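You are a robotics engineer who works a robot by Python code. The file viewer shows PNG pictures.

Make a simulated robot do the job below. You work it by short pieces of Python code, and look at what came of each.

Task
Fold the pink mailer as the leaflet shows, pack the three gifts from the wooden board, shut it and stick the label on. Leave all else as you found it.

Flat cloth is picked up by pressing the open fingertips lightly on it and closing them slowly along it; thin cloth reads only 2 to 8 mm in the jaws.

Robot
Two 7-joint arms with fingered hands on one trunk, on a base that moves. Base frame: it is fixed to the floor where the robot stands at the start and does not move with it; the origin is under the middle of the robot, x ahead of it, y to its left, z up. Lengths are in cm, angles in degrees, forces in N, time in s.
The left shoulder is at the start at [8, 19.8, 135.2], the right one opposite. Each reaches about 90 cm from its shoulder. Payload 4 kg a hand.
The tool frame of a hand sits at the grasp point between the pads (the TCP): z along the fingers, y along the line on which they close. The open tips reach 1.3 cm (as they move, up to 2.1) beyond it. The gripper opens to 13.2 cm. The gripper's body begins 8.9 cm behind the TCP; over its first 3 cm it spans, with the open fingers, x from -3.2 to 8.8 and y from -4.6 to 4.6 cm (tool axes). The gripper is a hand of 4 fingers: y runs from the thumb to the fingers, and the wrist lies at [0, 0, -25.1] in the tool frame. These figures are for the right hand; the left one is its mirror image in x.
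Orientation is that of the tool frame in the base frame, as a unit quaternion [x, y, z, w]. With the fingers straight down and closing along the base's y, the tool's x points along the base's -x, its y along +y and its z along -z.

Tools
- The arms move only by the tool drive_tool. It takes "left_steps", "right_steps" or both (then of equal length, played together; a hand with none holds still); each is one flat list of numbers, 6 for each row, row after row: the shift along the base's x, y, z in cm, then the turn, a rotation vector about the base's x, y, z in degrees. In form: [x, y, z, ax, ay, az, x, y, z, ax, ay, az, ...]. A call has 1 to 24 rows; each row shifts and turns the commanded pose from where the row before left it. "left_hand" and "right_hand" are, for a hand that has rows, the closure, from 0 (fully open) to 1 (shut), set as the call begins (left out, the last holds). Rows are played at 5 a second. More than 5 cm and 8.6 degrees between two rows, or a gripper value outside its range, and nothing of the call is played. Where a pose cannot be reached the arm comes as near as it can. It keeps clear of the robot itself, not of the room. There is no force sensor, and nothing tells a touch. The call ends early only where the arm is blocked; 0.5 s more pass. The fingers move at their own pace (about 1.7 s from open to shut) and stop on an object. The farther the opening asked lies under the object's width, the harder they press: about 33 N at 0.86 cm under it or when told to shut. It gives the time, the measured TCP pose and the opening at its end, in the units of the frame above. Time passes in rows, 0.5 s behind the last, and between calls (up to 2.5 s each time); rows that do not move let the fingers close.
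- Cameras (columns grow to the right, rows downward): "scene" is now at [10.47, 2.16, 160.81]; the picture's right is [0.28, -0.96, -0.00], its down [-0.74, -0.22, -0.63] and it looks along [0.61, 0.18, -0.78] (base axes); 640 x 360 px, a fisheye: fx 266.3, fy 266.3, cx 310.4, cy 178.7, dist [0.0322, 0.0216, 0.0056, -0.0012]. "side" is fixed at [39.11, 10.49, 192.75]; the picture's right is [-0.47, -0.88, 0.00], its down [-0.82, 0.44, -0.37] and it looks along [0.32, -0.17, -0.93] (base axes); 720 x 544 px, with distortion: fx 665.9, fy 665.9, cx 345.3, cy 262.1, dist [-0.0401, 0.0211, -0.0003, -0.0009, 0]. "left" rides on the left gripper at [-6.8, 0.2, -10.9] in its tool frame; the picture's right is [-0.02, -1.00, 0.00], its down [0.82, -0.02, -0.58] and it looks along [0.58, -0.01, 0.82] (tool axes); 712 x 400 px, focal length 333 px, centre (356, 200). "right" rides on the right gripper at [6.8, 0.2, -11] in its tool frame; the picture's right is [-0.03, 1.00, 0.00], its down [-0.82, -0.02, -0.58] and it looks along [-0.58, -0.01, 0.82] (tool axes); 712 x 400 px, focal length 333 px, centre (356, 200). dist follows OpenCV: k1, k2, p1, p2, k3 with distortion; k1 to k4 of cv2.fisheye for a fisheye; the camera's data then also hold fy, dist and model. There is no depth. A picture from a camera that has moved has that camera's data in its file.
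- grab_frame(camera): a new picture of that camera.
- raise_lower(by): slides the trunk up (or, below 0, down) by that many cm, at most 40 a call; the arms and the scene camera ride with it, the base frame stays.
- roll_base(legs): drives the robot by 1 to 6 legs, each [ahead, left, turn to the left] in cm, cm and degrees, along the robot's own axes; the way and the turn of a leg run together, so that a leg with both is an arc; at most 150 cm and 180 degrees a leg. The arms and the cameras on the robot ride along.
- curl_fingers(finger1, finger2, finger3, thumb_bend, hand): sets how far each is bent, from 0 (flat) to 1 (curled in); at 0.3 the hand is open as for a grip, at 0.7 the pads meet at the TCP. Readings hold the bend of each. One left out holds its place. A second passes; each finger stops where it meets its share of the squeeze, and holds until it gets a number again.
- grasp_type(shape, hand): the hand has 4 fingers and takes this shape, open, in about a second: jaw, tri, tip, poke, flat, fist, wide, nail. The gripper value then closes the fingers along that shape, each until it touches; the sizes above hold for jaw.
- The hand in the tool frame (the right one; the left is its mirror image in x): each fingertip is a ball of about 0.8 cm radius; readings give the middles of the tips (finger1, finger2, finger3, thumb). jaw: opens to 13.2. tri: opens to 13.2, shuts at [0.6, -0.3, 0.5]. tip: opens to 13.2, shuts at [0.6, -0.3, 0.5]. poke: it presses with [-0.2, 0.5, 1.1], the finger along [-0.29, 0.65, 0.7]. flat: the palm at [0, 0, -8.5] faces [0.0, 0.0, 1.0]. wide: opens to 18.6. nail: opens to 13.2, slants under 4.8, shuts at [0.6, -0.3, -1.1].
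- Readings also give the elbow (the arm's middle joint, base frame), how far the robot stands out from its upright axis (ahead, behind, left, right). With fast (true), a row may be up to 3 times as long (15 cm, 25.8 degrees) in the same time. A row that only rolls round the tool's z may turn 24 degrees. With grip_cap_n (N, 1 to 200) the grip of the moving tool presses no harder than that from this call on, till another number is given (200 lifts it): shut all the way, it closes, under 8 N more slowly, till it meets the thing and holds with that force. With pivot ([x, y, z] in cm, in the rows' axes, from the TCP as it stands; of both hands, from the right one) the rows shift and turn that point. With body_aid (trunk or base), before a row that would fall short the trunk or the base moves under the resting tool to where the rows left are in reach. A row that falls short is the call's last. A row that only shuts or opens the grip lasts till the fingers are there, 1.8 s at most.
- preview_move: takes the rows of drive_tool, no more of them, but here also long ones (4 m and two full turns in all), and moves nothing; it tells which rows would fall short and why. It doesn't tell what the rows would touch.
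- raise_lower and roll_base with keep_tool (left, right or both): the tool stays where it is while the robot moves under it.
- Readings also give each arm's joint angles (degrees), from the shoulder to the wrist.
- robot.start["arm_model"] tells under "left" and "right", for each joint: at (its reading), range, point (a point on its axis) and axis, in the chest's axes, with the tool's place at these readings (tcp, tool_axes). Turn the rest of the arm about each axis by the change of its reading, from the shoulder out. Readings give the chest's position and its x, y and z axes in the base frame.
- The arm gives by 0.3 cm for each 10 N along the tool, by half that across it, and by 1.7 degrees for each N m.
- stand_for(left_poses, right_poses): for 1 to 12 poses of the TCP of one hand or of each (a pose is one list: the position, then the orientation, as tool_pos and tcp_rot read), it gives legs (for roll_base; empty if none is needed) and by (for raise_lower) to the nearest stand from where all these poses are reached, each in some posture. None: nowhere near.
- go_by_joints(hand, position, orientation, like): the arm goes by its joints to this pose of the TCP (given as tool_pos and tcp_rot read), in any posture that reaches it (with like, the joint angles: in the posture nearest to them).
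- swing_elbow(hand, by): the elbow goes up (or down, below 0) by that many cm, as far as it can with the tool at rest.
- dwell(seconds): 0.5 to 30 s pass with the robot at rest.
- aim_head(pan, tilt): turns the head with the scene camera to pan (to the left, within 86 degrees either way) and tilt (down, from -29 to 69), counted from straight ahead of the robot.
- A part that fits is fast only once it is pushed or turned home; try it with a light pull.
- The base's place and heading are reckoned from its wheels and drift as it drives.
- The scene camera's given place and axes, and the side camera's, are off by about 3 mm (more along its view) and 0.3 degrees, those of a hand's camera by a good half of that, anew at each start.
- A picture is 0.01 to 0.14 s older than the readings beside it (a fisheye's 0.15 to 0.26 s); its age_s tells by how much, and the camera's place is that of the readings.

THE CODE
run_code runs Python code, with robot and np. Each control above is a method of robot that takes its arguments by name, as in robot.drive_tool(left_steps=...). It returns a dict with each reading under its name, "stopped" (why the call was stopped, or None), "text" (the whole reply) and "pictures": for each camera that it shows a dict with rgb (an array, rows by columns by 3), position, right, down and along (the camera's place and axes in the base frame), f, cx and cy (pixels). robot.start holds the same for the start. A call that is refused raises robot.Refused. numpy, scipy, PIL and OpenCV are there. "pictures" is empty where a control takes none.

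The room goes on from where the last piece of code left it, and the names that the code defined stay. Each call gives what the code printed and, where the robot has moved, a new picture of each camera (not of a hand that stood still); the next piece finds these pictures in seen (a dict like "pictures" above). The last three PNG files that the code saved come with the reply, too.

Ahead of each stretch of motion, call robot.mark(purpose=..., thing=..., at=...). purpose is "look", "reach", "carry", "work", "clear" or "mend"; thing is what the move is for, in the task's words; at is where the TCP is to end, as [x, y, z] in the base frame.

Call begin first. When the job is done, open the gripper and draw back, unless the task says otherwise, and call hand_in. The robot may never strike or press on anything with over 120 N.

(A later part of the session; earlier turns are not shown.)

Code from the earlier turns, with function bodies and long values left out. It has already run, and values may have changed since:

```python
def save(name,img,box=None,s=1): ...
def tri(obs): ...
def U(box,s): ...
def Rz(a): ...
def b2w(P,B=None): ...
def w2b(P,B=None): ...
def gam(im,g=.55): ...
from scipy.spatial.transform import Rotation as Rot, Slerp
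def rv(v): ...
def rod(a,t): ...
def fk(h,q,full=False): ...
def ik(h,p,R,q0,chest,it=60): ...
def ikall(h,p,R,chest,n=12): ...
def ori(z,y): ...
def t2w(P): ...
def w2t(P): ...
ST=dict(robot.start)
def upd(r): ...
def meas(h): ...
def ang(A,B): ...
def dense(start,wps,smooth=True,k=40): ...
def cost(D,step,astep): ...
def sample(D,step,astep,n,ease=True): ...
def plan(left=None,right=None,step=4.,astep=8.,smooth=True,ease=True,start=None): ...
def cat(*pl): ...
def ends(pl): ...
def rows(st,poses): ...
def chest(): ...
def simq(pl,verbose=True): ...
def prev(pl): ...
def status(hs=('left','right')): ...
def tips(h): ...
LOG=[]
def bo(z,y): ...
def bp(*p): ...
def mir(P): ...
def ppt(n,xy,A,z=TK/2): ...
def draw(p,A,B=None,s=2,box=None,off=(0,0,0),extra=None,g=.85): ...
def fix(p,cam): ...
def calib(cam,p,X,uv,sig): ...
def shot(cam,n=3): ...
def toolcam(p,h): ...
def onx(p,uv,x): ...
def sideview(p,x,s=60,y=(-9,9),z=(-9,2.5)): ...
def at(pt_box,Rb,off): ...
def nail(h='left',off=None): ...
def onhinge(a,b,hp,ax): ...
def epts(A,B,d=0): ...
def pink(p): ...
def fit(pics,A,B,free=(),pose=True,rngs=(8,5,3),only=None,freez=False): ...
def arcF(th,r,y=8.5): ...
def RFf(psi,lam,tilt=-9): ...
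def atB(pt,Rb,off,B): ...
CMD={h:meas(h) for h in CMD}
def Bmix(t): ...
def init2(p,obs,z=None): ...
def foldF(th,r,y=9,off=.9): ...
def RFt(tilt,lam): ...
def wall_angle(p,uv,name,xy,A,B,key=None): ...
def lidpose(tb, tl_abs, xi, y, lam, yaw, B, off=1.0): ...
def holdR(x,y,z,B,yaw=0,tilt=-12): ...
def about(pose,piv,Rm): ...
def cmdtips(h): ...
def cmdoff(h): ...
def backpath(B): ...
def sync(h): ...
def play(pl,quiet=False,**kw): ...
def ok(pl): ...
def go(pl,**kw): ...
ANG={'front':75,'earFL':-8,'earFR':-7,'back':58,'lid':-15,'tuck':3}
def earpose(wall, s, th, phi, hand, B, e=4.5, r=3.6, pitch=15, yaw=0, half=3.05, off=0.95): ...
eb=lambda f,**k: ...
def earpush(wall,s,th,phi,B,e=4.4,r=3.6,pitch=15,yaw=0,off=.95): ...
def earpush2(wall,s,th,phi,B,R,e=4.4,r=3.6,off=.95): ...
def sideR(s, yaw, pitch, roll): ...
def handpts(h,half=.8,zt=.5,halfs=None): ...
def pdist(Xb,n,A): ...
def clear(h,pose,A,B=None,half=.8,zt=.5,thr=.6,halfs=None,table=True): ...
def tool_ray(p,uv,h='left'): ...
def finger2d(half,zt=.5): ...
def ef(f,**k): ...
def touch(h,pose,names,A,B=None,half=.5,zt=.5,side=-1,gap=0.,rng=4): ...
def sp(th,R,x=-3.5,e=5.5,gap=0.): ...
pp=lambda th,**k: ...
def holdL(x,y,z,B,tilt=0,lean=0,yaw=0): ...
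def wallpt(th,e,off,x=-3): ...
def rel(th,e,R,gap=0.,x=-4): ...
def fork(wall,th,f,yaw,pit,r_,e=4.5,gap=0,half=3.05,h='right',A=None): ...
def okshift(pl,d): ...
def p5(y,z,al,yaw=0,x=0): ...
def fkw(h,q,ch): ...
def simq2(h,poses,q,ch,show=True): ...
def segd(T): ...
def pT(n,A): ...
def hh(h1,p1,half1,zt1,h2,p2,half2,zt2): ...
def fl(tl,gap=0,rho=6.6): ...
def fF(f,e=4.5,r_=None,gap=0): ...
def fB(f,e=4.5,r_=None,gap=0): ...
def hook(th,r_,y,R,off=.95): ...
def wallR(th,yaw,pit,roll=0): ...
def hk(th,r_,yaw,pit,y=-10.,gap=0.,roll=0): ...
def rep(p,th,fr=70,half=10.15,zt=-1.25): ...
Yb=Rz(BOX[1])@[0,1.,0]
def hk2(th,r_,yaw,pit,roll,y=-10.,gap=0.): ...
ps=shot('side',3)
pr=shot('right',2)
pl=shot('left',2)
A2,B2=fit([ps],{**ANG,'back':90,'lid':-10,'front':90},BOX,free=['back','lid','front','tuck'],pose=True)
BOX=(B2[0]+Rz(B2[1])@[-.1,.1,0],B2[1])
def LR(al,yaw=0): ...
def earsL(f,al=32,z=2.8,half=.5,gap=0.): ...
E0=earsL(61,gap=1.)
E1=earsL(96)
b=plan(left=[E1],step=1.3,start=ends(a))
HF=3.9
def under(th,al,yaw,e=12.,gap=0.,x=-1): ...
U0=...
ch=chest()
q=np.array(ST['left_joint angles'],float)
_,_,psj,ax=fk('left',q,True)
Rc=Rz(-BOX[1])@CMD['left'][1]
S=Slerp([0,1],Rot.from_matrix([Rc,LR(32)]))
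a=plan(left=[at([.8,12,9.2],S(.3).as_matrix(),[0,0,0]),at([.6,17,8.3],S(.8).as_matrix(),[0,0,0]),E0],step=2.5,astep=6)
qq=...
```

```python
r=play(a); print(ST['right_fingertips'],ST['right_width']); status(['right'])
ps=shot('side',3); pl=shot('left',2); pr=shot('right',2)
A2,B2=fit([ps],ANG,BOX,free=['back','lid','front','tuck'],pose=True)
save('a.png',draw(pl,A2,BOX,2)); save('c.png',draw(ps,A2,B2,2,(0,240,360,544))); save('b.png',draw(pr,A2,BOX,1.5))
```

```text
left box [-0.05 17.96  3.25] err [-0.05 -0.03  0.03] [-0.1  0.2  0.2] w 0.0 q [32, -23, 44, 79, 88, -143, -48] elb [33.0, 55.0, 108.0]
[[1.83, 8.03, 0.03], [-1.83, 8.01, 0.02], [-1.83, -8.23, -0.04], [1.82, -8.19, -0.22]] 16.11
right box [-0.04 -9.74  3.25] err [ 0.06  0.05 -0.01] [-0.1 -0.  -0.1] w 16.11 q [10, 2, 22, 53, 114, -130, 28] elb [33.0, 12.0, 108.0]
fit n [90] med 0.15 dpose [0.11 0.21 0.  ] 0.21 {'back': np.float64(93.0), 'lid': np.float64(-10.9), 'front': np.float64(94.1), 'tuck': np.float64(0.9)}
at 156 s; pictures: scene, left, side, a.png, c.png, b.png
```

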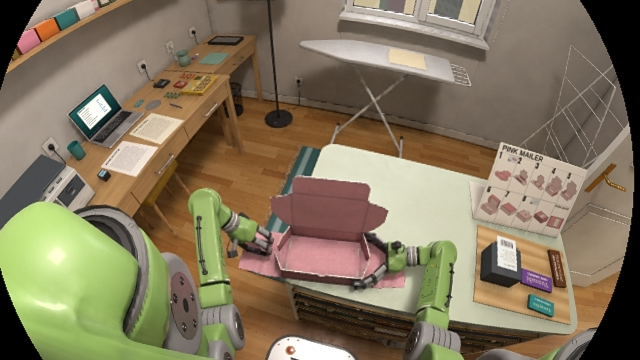

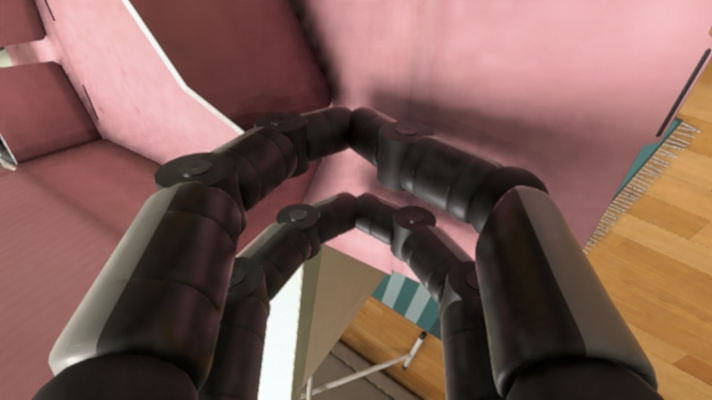

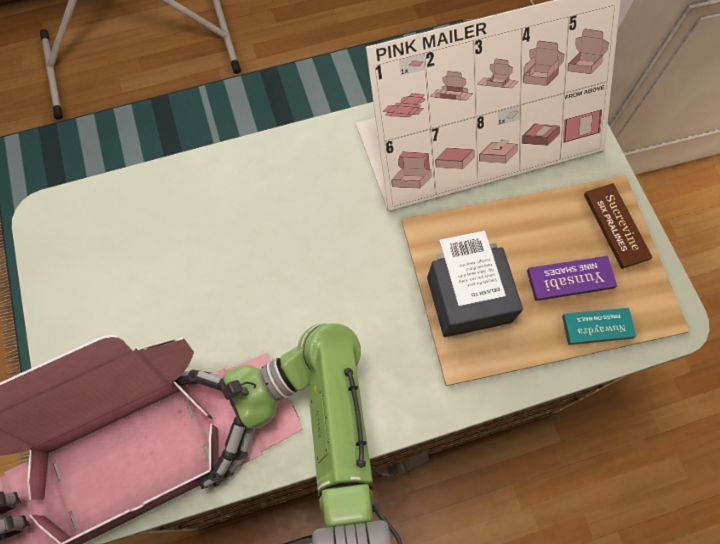

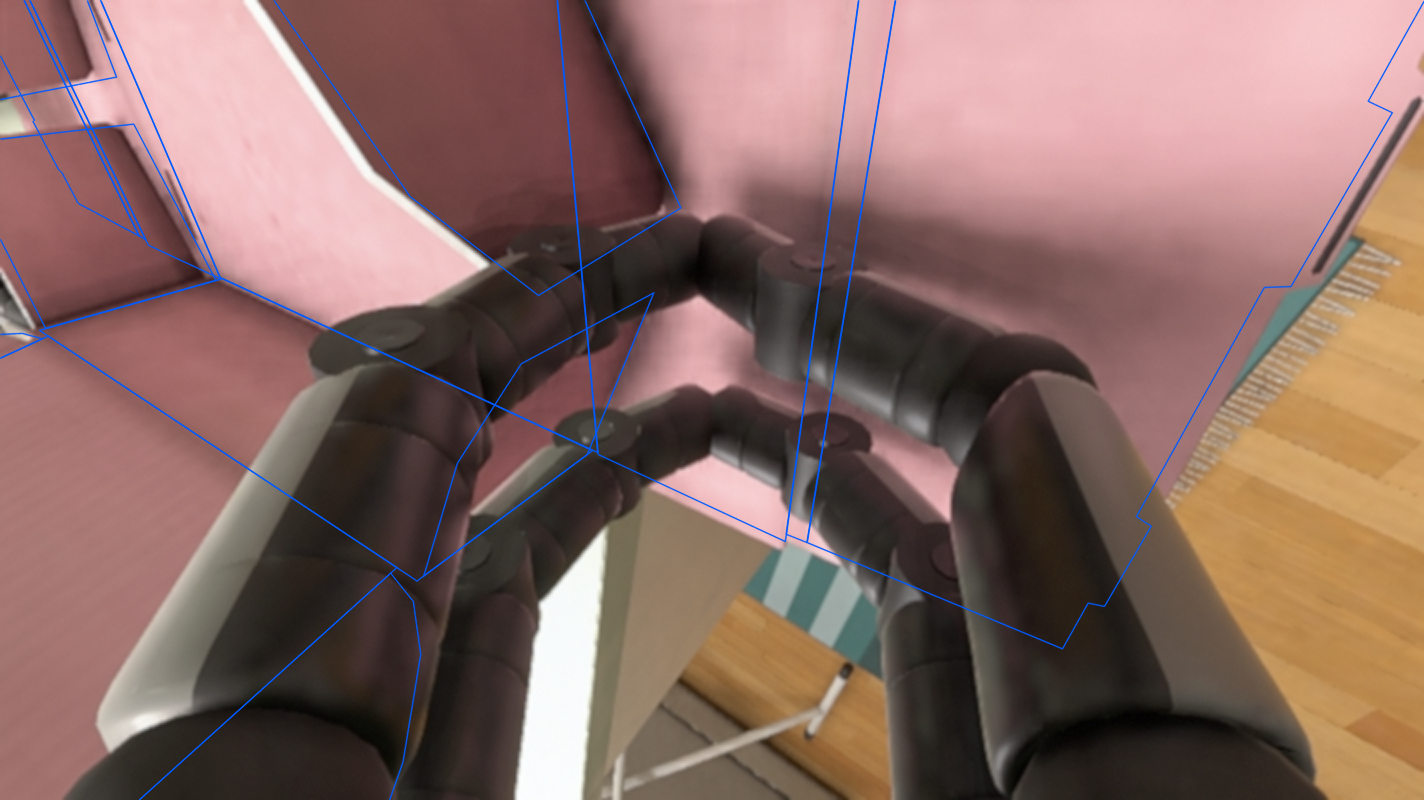

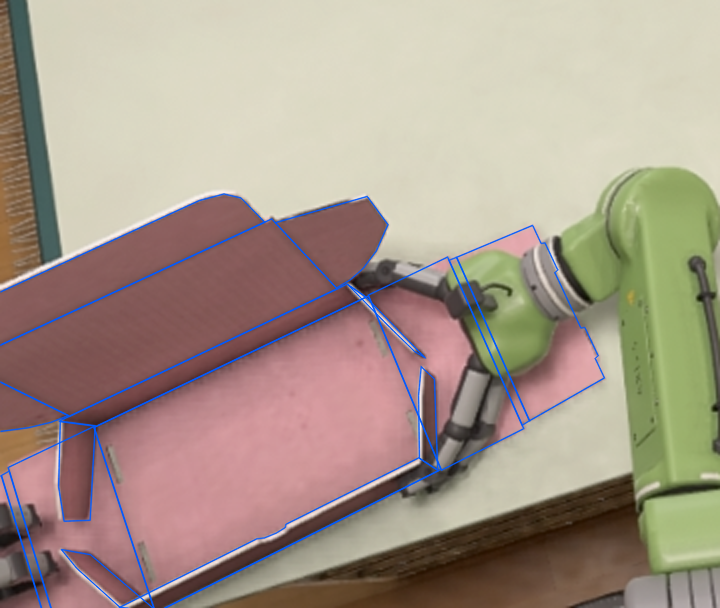

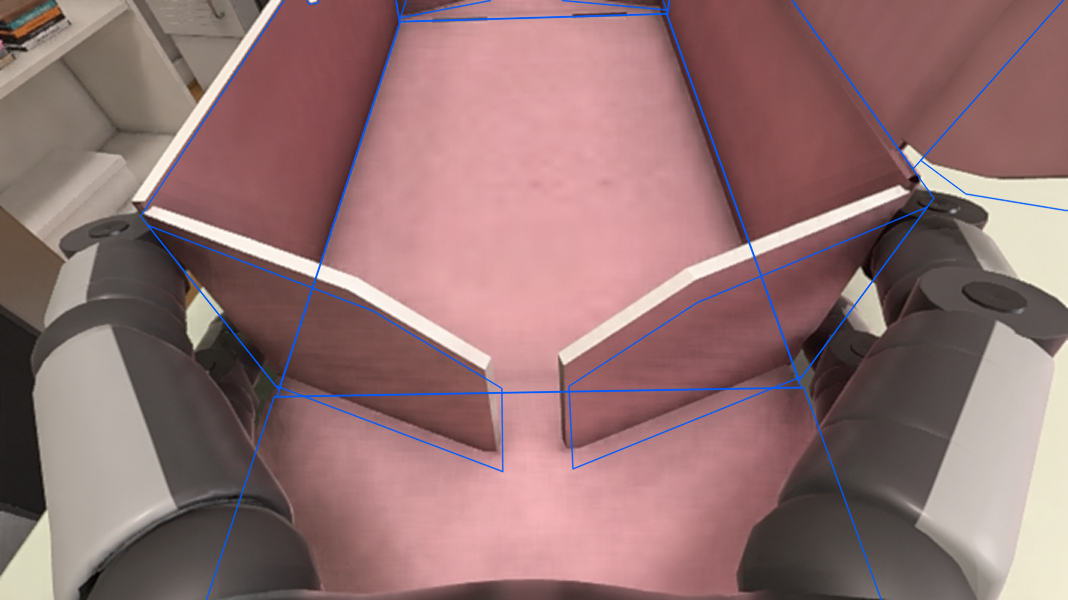

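```python
BOX=(B2[0]+Rz(B2[1])@[-.1,0,0],B2[1]); Yb=Rz(BOX[1])@[0,1.,0]; Xb_=Rz(BOX[1])@[1.,0,0]
E1=earsL(99); b=plan(left=[E1],step=1.3)
robot.mark(purpose='work',thing='left ears of the pink mailer',at=E1[0].tolist())
r=go(b); print(ST['right_fingertips'],ST['right_width']); status(['right'])
ps=shot('side',3); pl=shot('left',2); pr=shot('right',2)
A2,B2=fit([ps],{**ANG,'earBL':97,'earFL':97},BOX,free=['back','lid','front','tuck'],pose=True)
save('a.png',draw(pl,A2,B2,2)); save('c.png',draw(ps,A2,B2,3,(0,380,300,544))); save('b.png',draw(pr,A2,B2,1.5))
```

```text
left box [-0.17 13.    3.4 ] err [-0.17  0.13  0.18] [-0.   0.1  0.1] w 0.0 q [24, -24, 40, 86, 85, -138, -44] elb [31.0, 55.0, 108.0]
[[1.77, 7.99, -0.13], [-1.83, 8.01, 0.02], [-1.73, -8.26, -0.21], [1.82, -8.19, -0.22]] 16.18
right box [ -0.08 -10.11   3.27] err [ 0.07 -0.12  0.01] [-0.1  0.1  0. ] w 16.18 q [11, 1, 24, 52, 114, -130, 27] elb [33.0, 12.0, 108.0]
fit n [95] med 0.16 dpose [ 0.02 -0.25  0.  ] 0.21 {'back': np.float64(92.6), 'lid': np.float64(-10.8), 'front': np.float64(94.1), 'tuck': np.float64(1.1)}
at 157 s; pictures: scene, left, side, a.png, c.png, b.png
```

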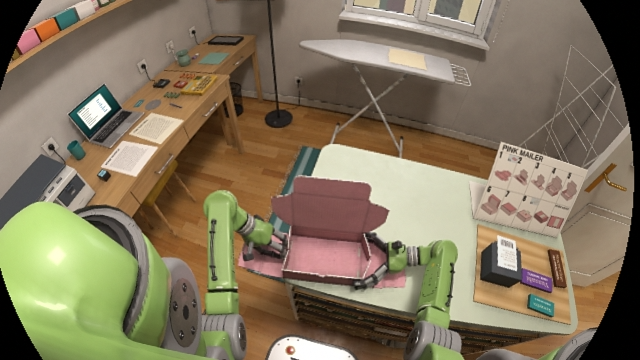

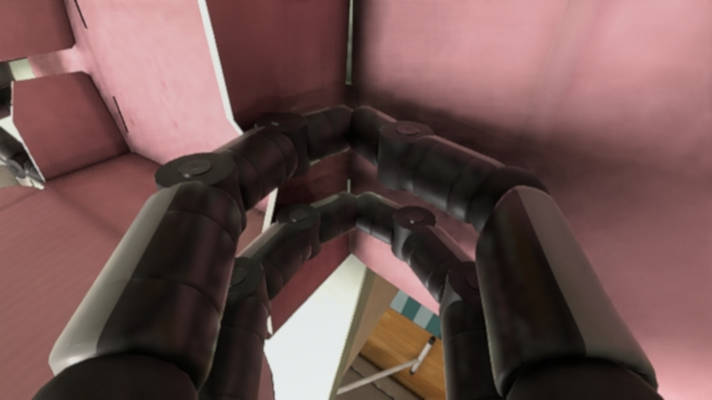

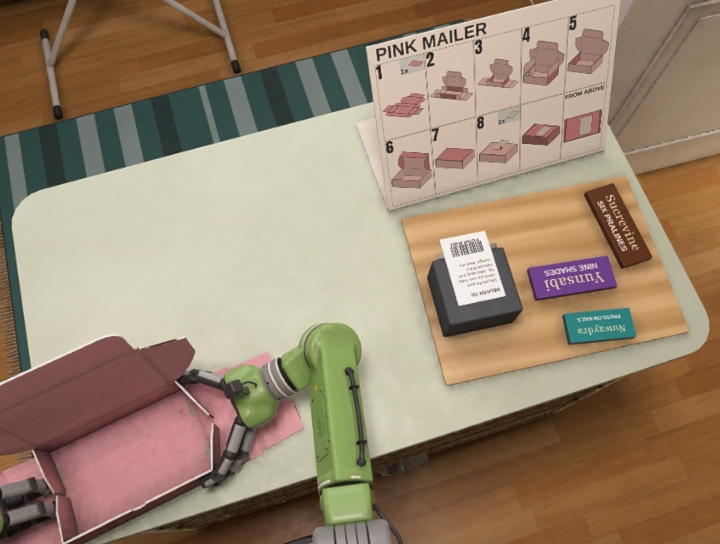

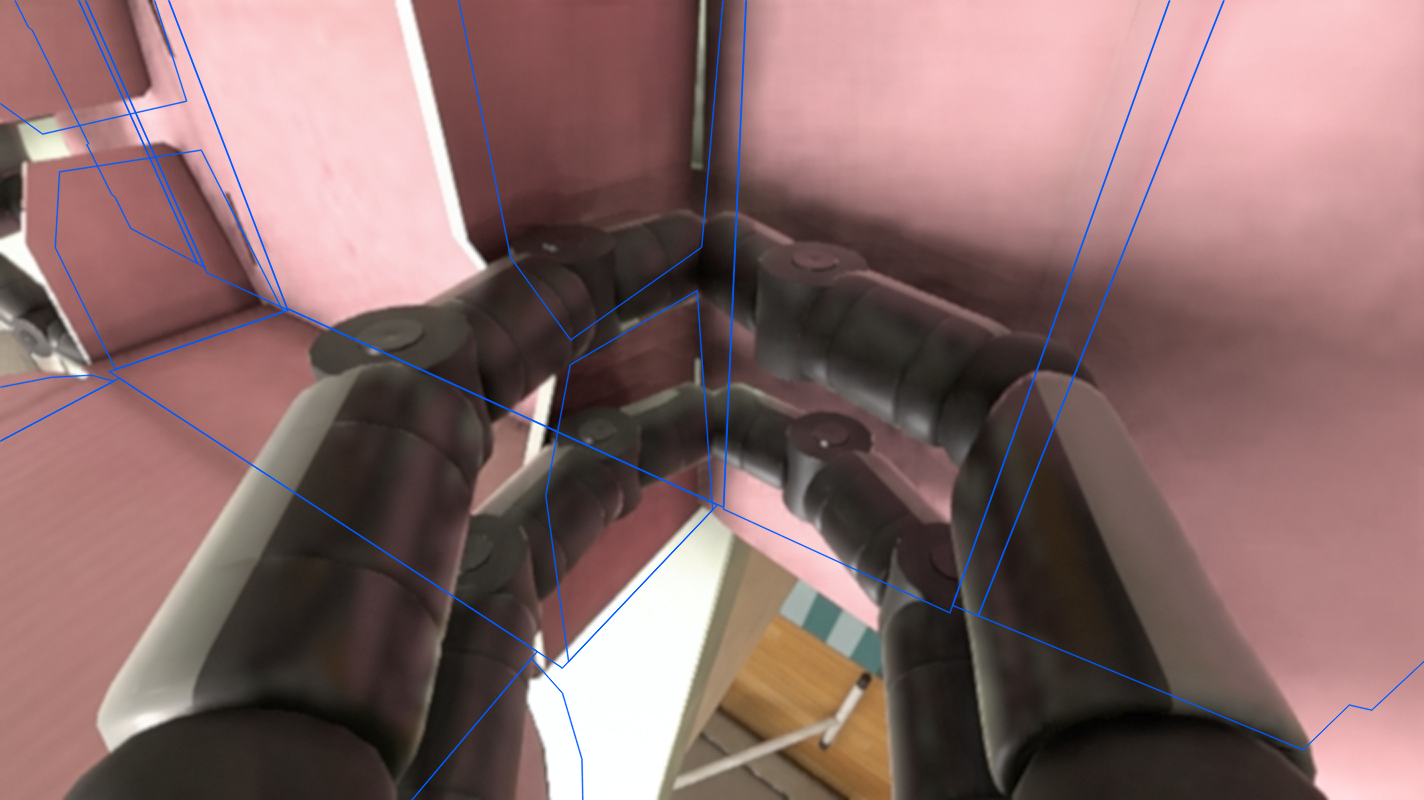

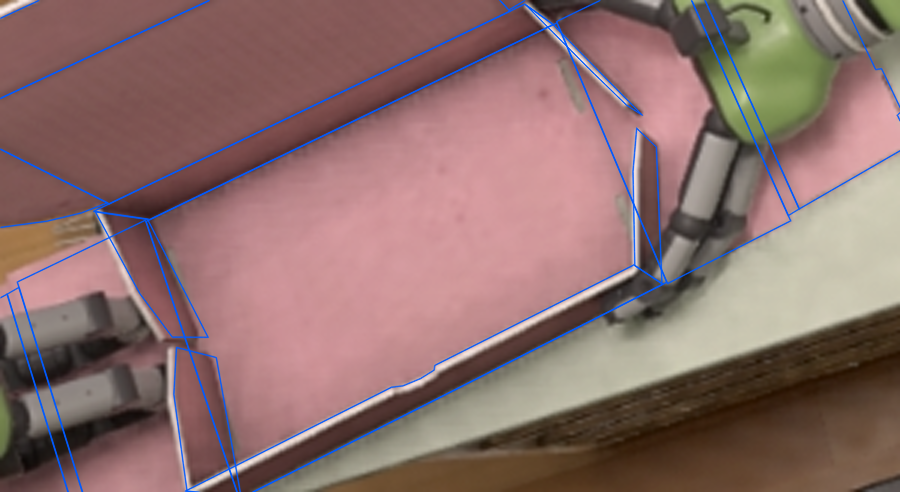

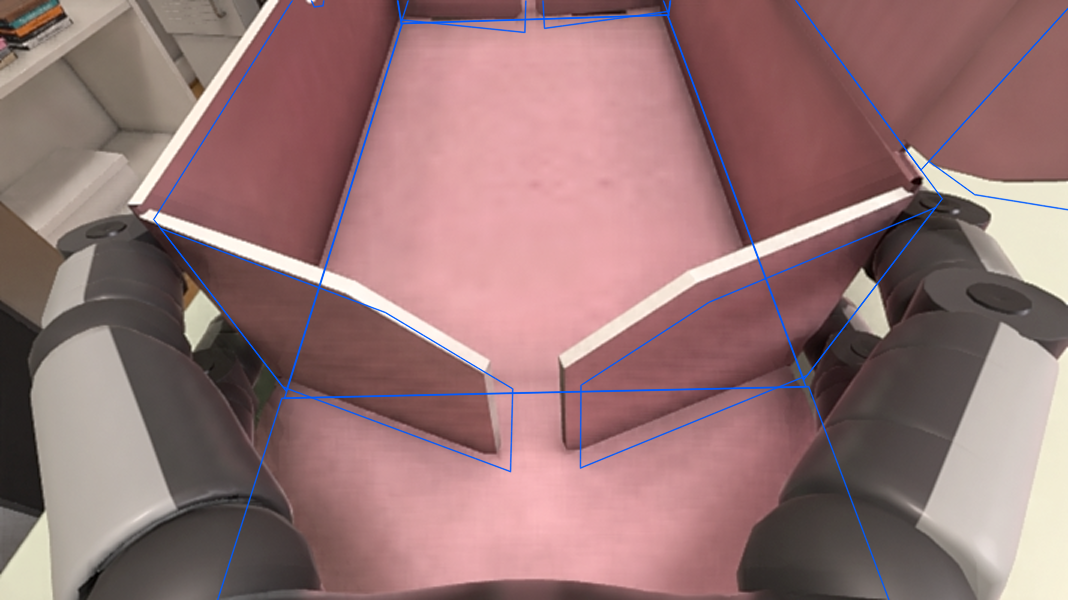

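```python
e_=CMD['left']; b=plan(left=[(e_[0]-.45*Yb,e_[1])],step=.45)
c=plan(left=[at([0,16.5,6.5],LR(35,2),[0,0,0]),at([-.3,24,10],LR(45,10),[0,0,0]),at([-1,29.5,6.5],LR(56,18),[0,0,0])],start=ends(b),step=3.5,astep=7)
simq(cat(b,c))
r=go(cat(b,{'left':[b['left'][-1]]}),quiet=False) if False else None
robot.mark(purpose='work',thing='left ears of the pink mailer',at=b['left'][-1][0].tolist())
r=go(b)
robot.mark(purpose='reach',thing='left side wall of the pink mailer',at=U0[0].tolist())
r=go(c); print(ST['right_fingertips'],ST['right_width']); status(['right'])
ps=shot('side',3); pl=shot('left',2); pr=shot('right',2); pc=shot('scene',3)
A2,B2=fit([ps],{**ANG,'earBL':93,'earFL':93},BOX,free=['back','lid','front','tuck'],pose=True)
save('a.png',draw(pl,{**A2,'sideL':15},B2,2)); save('c.png',draw(ps,A2,B2,3,(0,380,300,544))); save('b.png',gam(pc['rgb'],.8),(200,170,340,300),6)
```

```text
left n 8 ikerr 0.01 end [  62.  -16.   53.   51.  121. -160.  -42.] min [  23.  -27.   39.   51.   84. -163.  -44.] max [  62.  -16.   64.   86.  121. -136.  -31.]
left box [-0.17 12.44  3.37] err [-0.17  0.02  0.15] [-0.2 -0.   0.1] w 0.0 q [23, -25, 40, 86, 84, -137, -44] elb [31.0, 54.0, 108.0]
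left box [-1.01 29.47  6.37] err [-0.01 -0.03 -0.13] [-0.3 -0.1  0. ] w 0.0 q [62, -17, 60, 42, 112, -152, -53] elb [36.0, 61.0, 113.0]
[[1.78, 8.16, -0.13], [-1.82, 8.06, -0.07], [-1.82, -8.18, -0.13], [1.82, -8.19, -0.22]] 16.08
right box [ 0.03 -9.99  3.19] err [ 0.18 -0.   -0.07] [-0.1  0.1  0. ] w 16.08 q [10, 4, 17, 55, 114, -130, 27] elb [33.0, 12.0, 108.0]
fit n [90] med 0.14 dpose [0.15 0.12 0.  ] 0.03 {'back': np.float64(93.1), 'lid': np.float64(-11.3), 'front': np.float64(93.8), 'tuck': np.float64(1.5)}
at 160 s; pictures: scene, left, side, a.png, c.png, b.png
```

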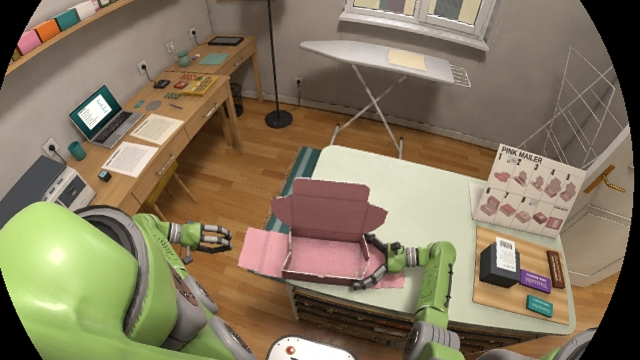

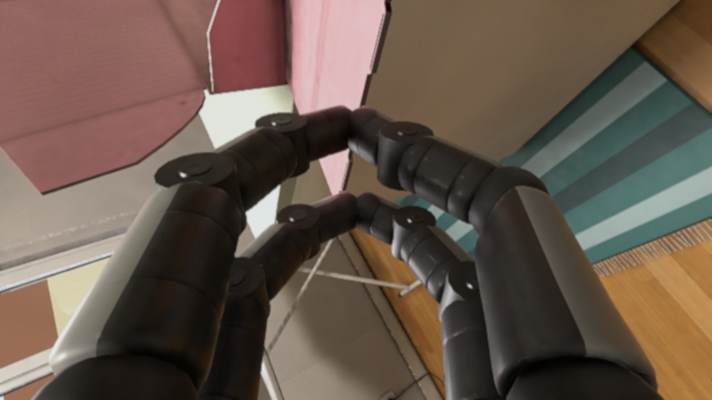

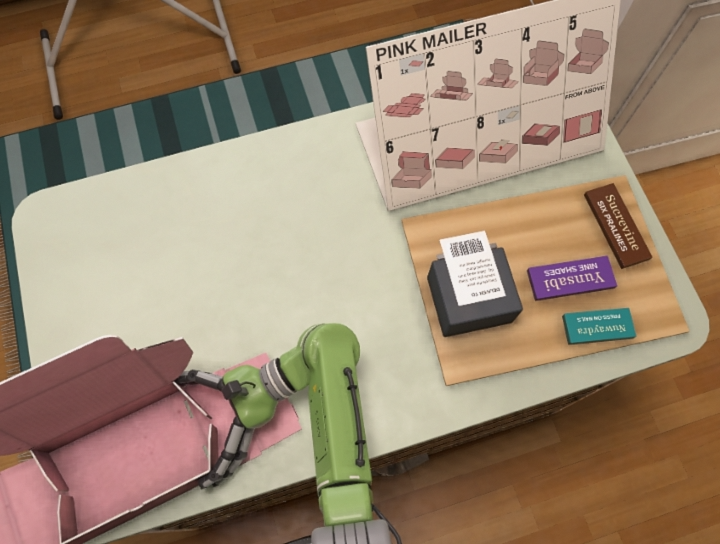

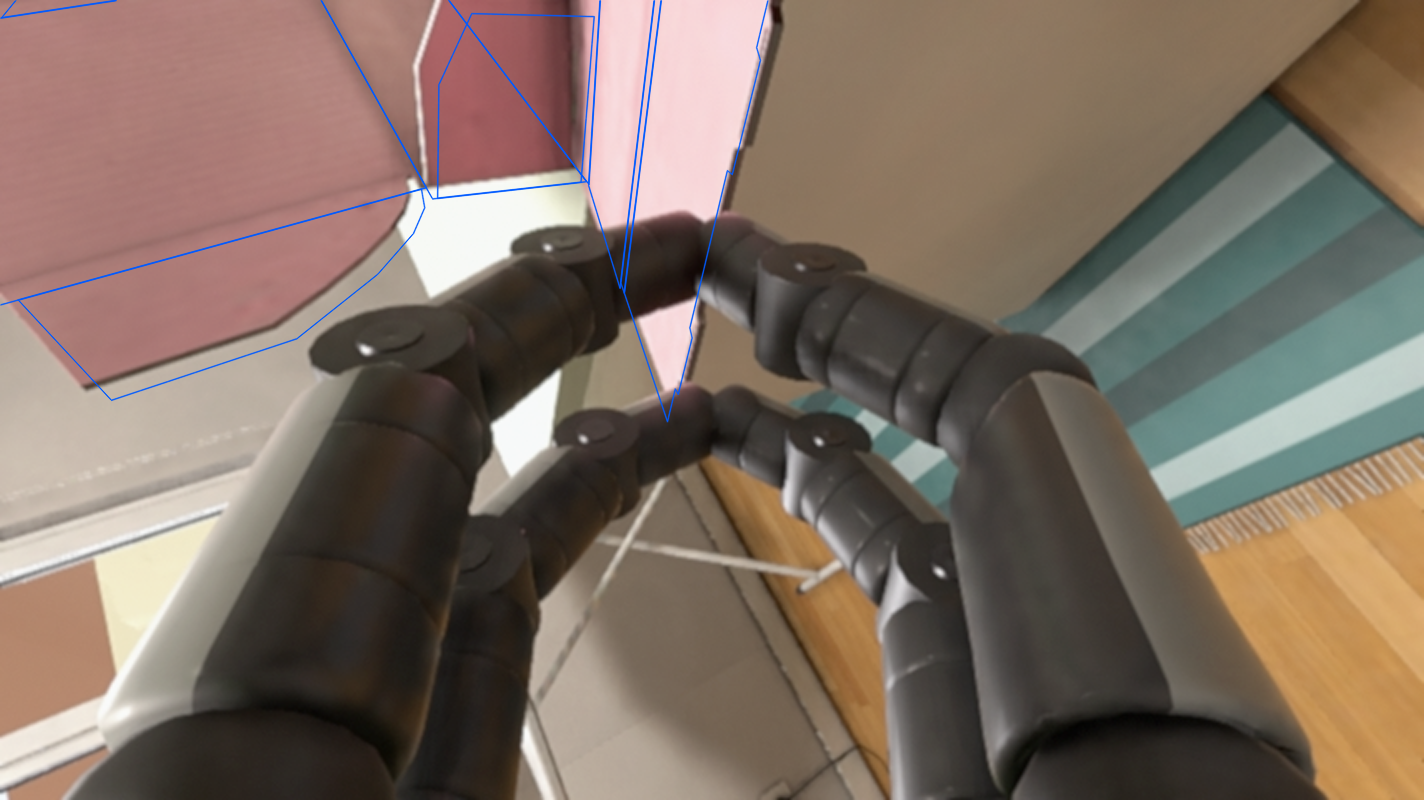

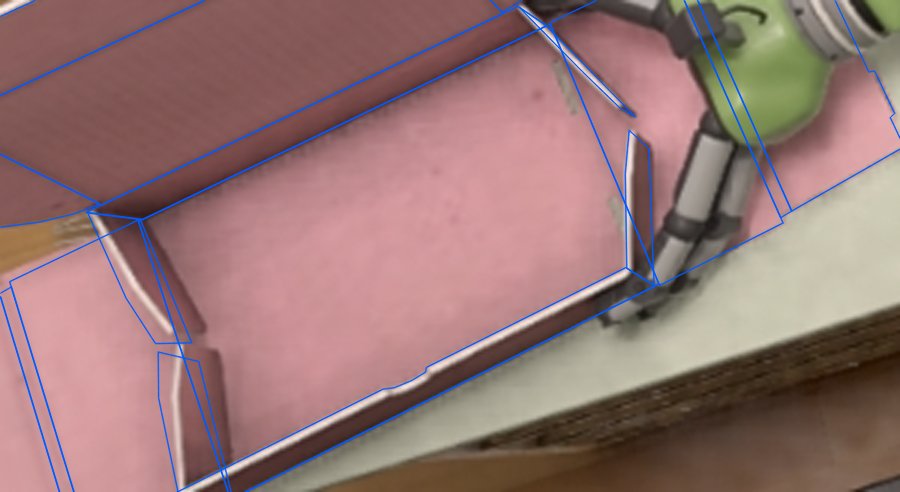

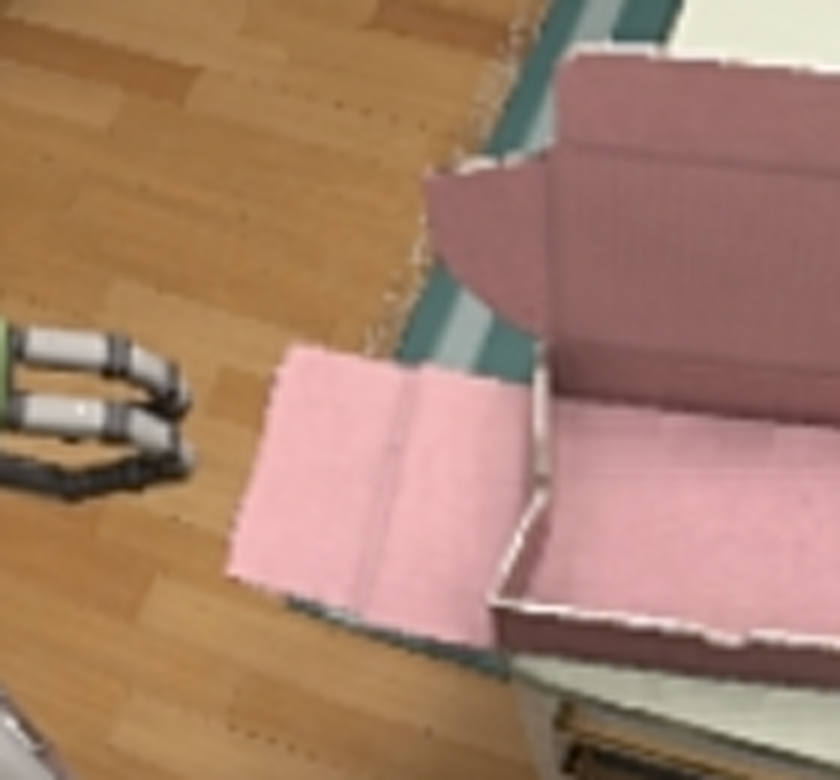

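```python
BOX=(B2[0]+Rz(B2[1])@[-.1,0,0],B2[1]); Yb=Rz(BOX[1])@[0,1.,0]; Xb_=Rz(BOX[1])@[1.,0,0]
ANG.update(back=93,front=93.5,lid=-11,earBL=100,earFL=100,sideL=15)
def un(t,gap=0.,e=12.3): return under(t,70-12*t/90,24-14*t/90,e=e,gap=gap,x=-.5)
U0=un(14,gap=.7); print(w2b(U0[0]).round(1),clear('left',U0,ANG,half=HF,thr=1))
c=plan(left=[(U0[0]+4.5*Yb+[0,0,1.2],U0[1]),(U0[0]+2.2*Yb+[0,0,.1],U0[1]),U0],step=2.5)
d=plan(left=[un(t) for t in (20,32,45,58,72)],start=ends(c),step=2.2)
print(np.array([w2b(p) for p,R in cat(c,d)['left']]).round(1).tolist()); simq(cat(c,d))
print([clear('left',p,ANG,half=HF,thr=1.) for p in c['left']]); print([clear('left',un(t),{**ANG,'sideL':t},half=HF,thr=1.) for t in (20,32,45,58,72)])
r=go(c,left_hand=.53)
robot.mark(purpose='work',thing='left side wall of the pink mailer',at=d['left'][-1][0].tolist())
pl=shot('left',2); save('a.png',draw(pl,ANG,BOX,2)); print(ST['left_fingertips'])
```

```text
[-1.2 26.3 -4.2] {'innerL': ('f1m', 0.9)}
[[-1.1, 29.7, 5.3], [-1.1, 30.3, 3.0], [-1.1, 30.6, 0.6], [-1.2, 30.8, -1.8], [-1.2, 29.9, -3.8], [-1.2, 27.5, -4.2], [-1.2, 26.3, -4.2], [-1.2, 26.2, -3.2], [-1.2, 25.9, -1.0], [-1.2, 25.3, 1.1], [-1.1, 24.4, 3.1], [-1.1, 23.2, 4.9], [-1.1, 21.7, 6.5], [-1.0, 19.9, 7.7], [-1.0, 18.9, 8.3]]
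left n 15 ikerr 0.01 end [  50.  -30.   61.   55.  116. -148.  -48.] min [  50.  -30.   18.   30.  102. -151.  -83.] max [  67.   12.   61.   55.  116. -133.  -48.]
[{}, {}, {}, {}, {}, {}, {'innerL': ('f1m', 0.9)}]
[{'innerL': ('f1m', -0.0)}, {'innerL': ('f1m', -0.0)}, {'innerL': ('f1m', -0.0)}, {'innerL': ('f1m', -0.0)}, {'innerL': ('f1T', -0.0)}]
left box [-1.29 26.39 -4.17] err [-0.08  0.09  0.07] [-0.2  0.   0. ] w 6.18 q [64, 3, 24, 34, 103, -134, -81] elb [37.0, 64.0, 109.0]
[[-1.83, 3.92, 0.55], [1.77, 3.75, 0.49], [1.81, -3.9, 0.52], [-1.88, -3.93, 0.49]]
at 162 s; pictures: scene, left, side, a.png
```

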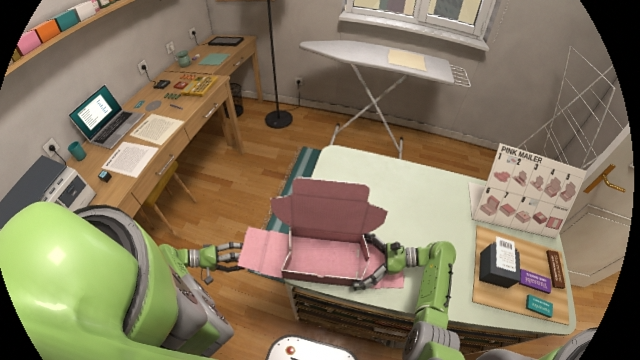

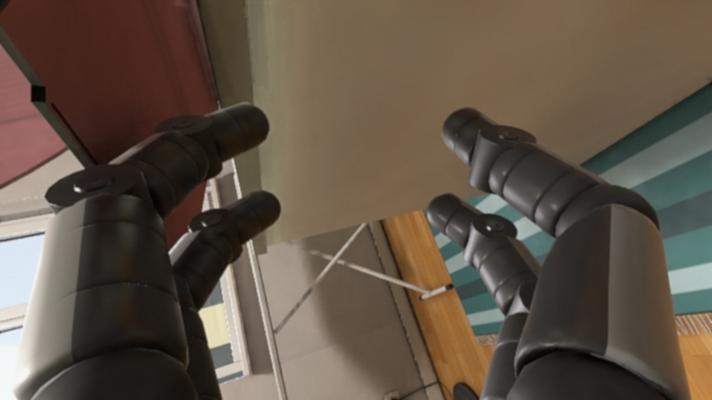

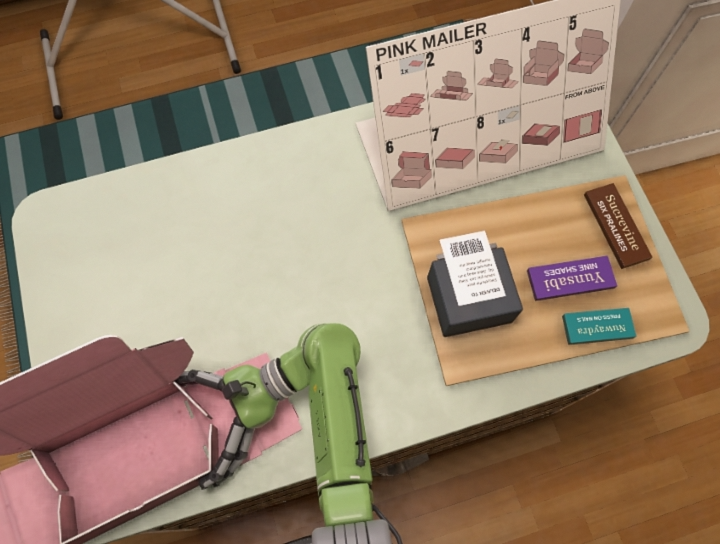

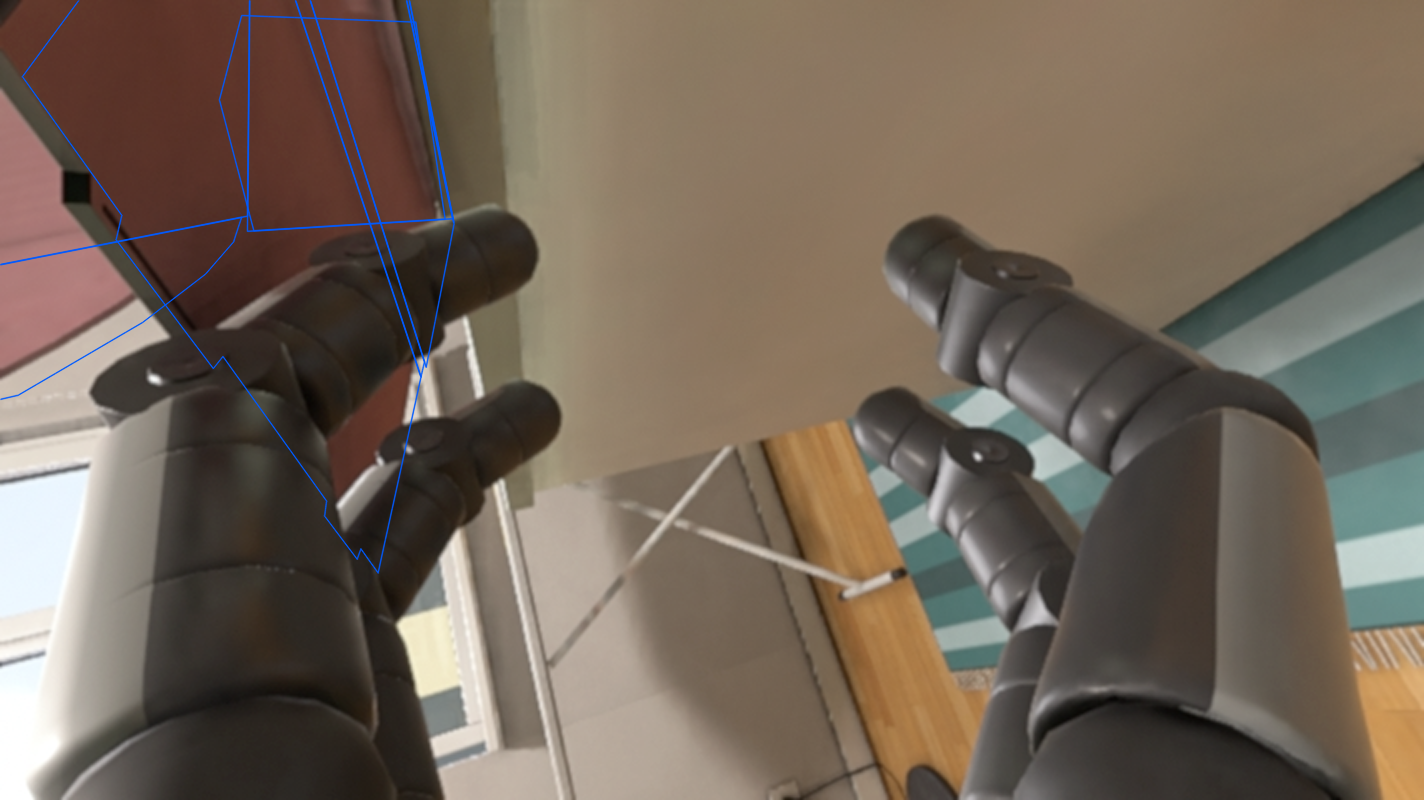

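```python
d=plan(left=[un(t,e=12.2-.7*t/76) for t in (20,32,45,60,76)],step=2.2)
r=go(d); print(ST['right_fingertips'],ST['right_width']); status(['right'])
ps=shot('side',3); pl=shot('left',2); pr=shot('right',2); pc=shot('scene',3)
A1={**ANG,'sideL':64,'spineL':12,'innerL':12}
A2,B2=fit([ps],A1,BOX,free=['back','lid','front','tuck'],pose=True)
save('a.png',draw(pl,A2,B2,2)); save('c.png',draw(ps,A2,B2,3,(0,340,300,544))); save('b.png',draw(pr,A2,B2,1.5))
```

```text
left box [-1.12 17.99  8.05] err [-0.12  0.01  0.22] [0.1 0.1 0. ] w 6.15 q [49, -32, 63, 55, 113, -145, -50] elb [32.0, 56.0, 112.0]
[[1.85, 8.05, -0.01], [-1.79, 8.01, 0.04], [-1.82, -8.33, -0.08], [1.82, -8.19, -0.22]] 16.13
right box [ -0.22 -10.16   3.27] err [-0.02 -0.04  0.01] [-0.1  0.1  0. ] w 16.13 q [10, 4, 17, 55, 114, -130, 27] elb [33.0, 12.0, 108.0]
fit n [89] med 0.14 dpose [ 0.06 -0.08  0.  ] 0.08 {'back': np.float64(93.5), 'lid': np.float64(-12.0), 'front': np.float64(93.4), 'tuck': np.float64(2.0)}
at 164 s; pictures: scene, left, side, a.png, c.png, b.png
```

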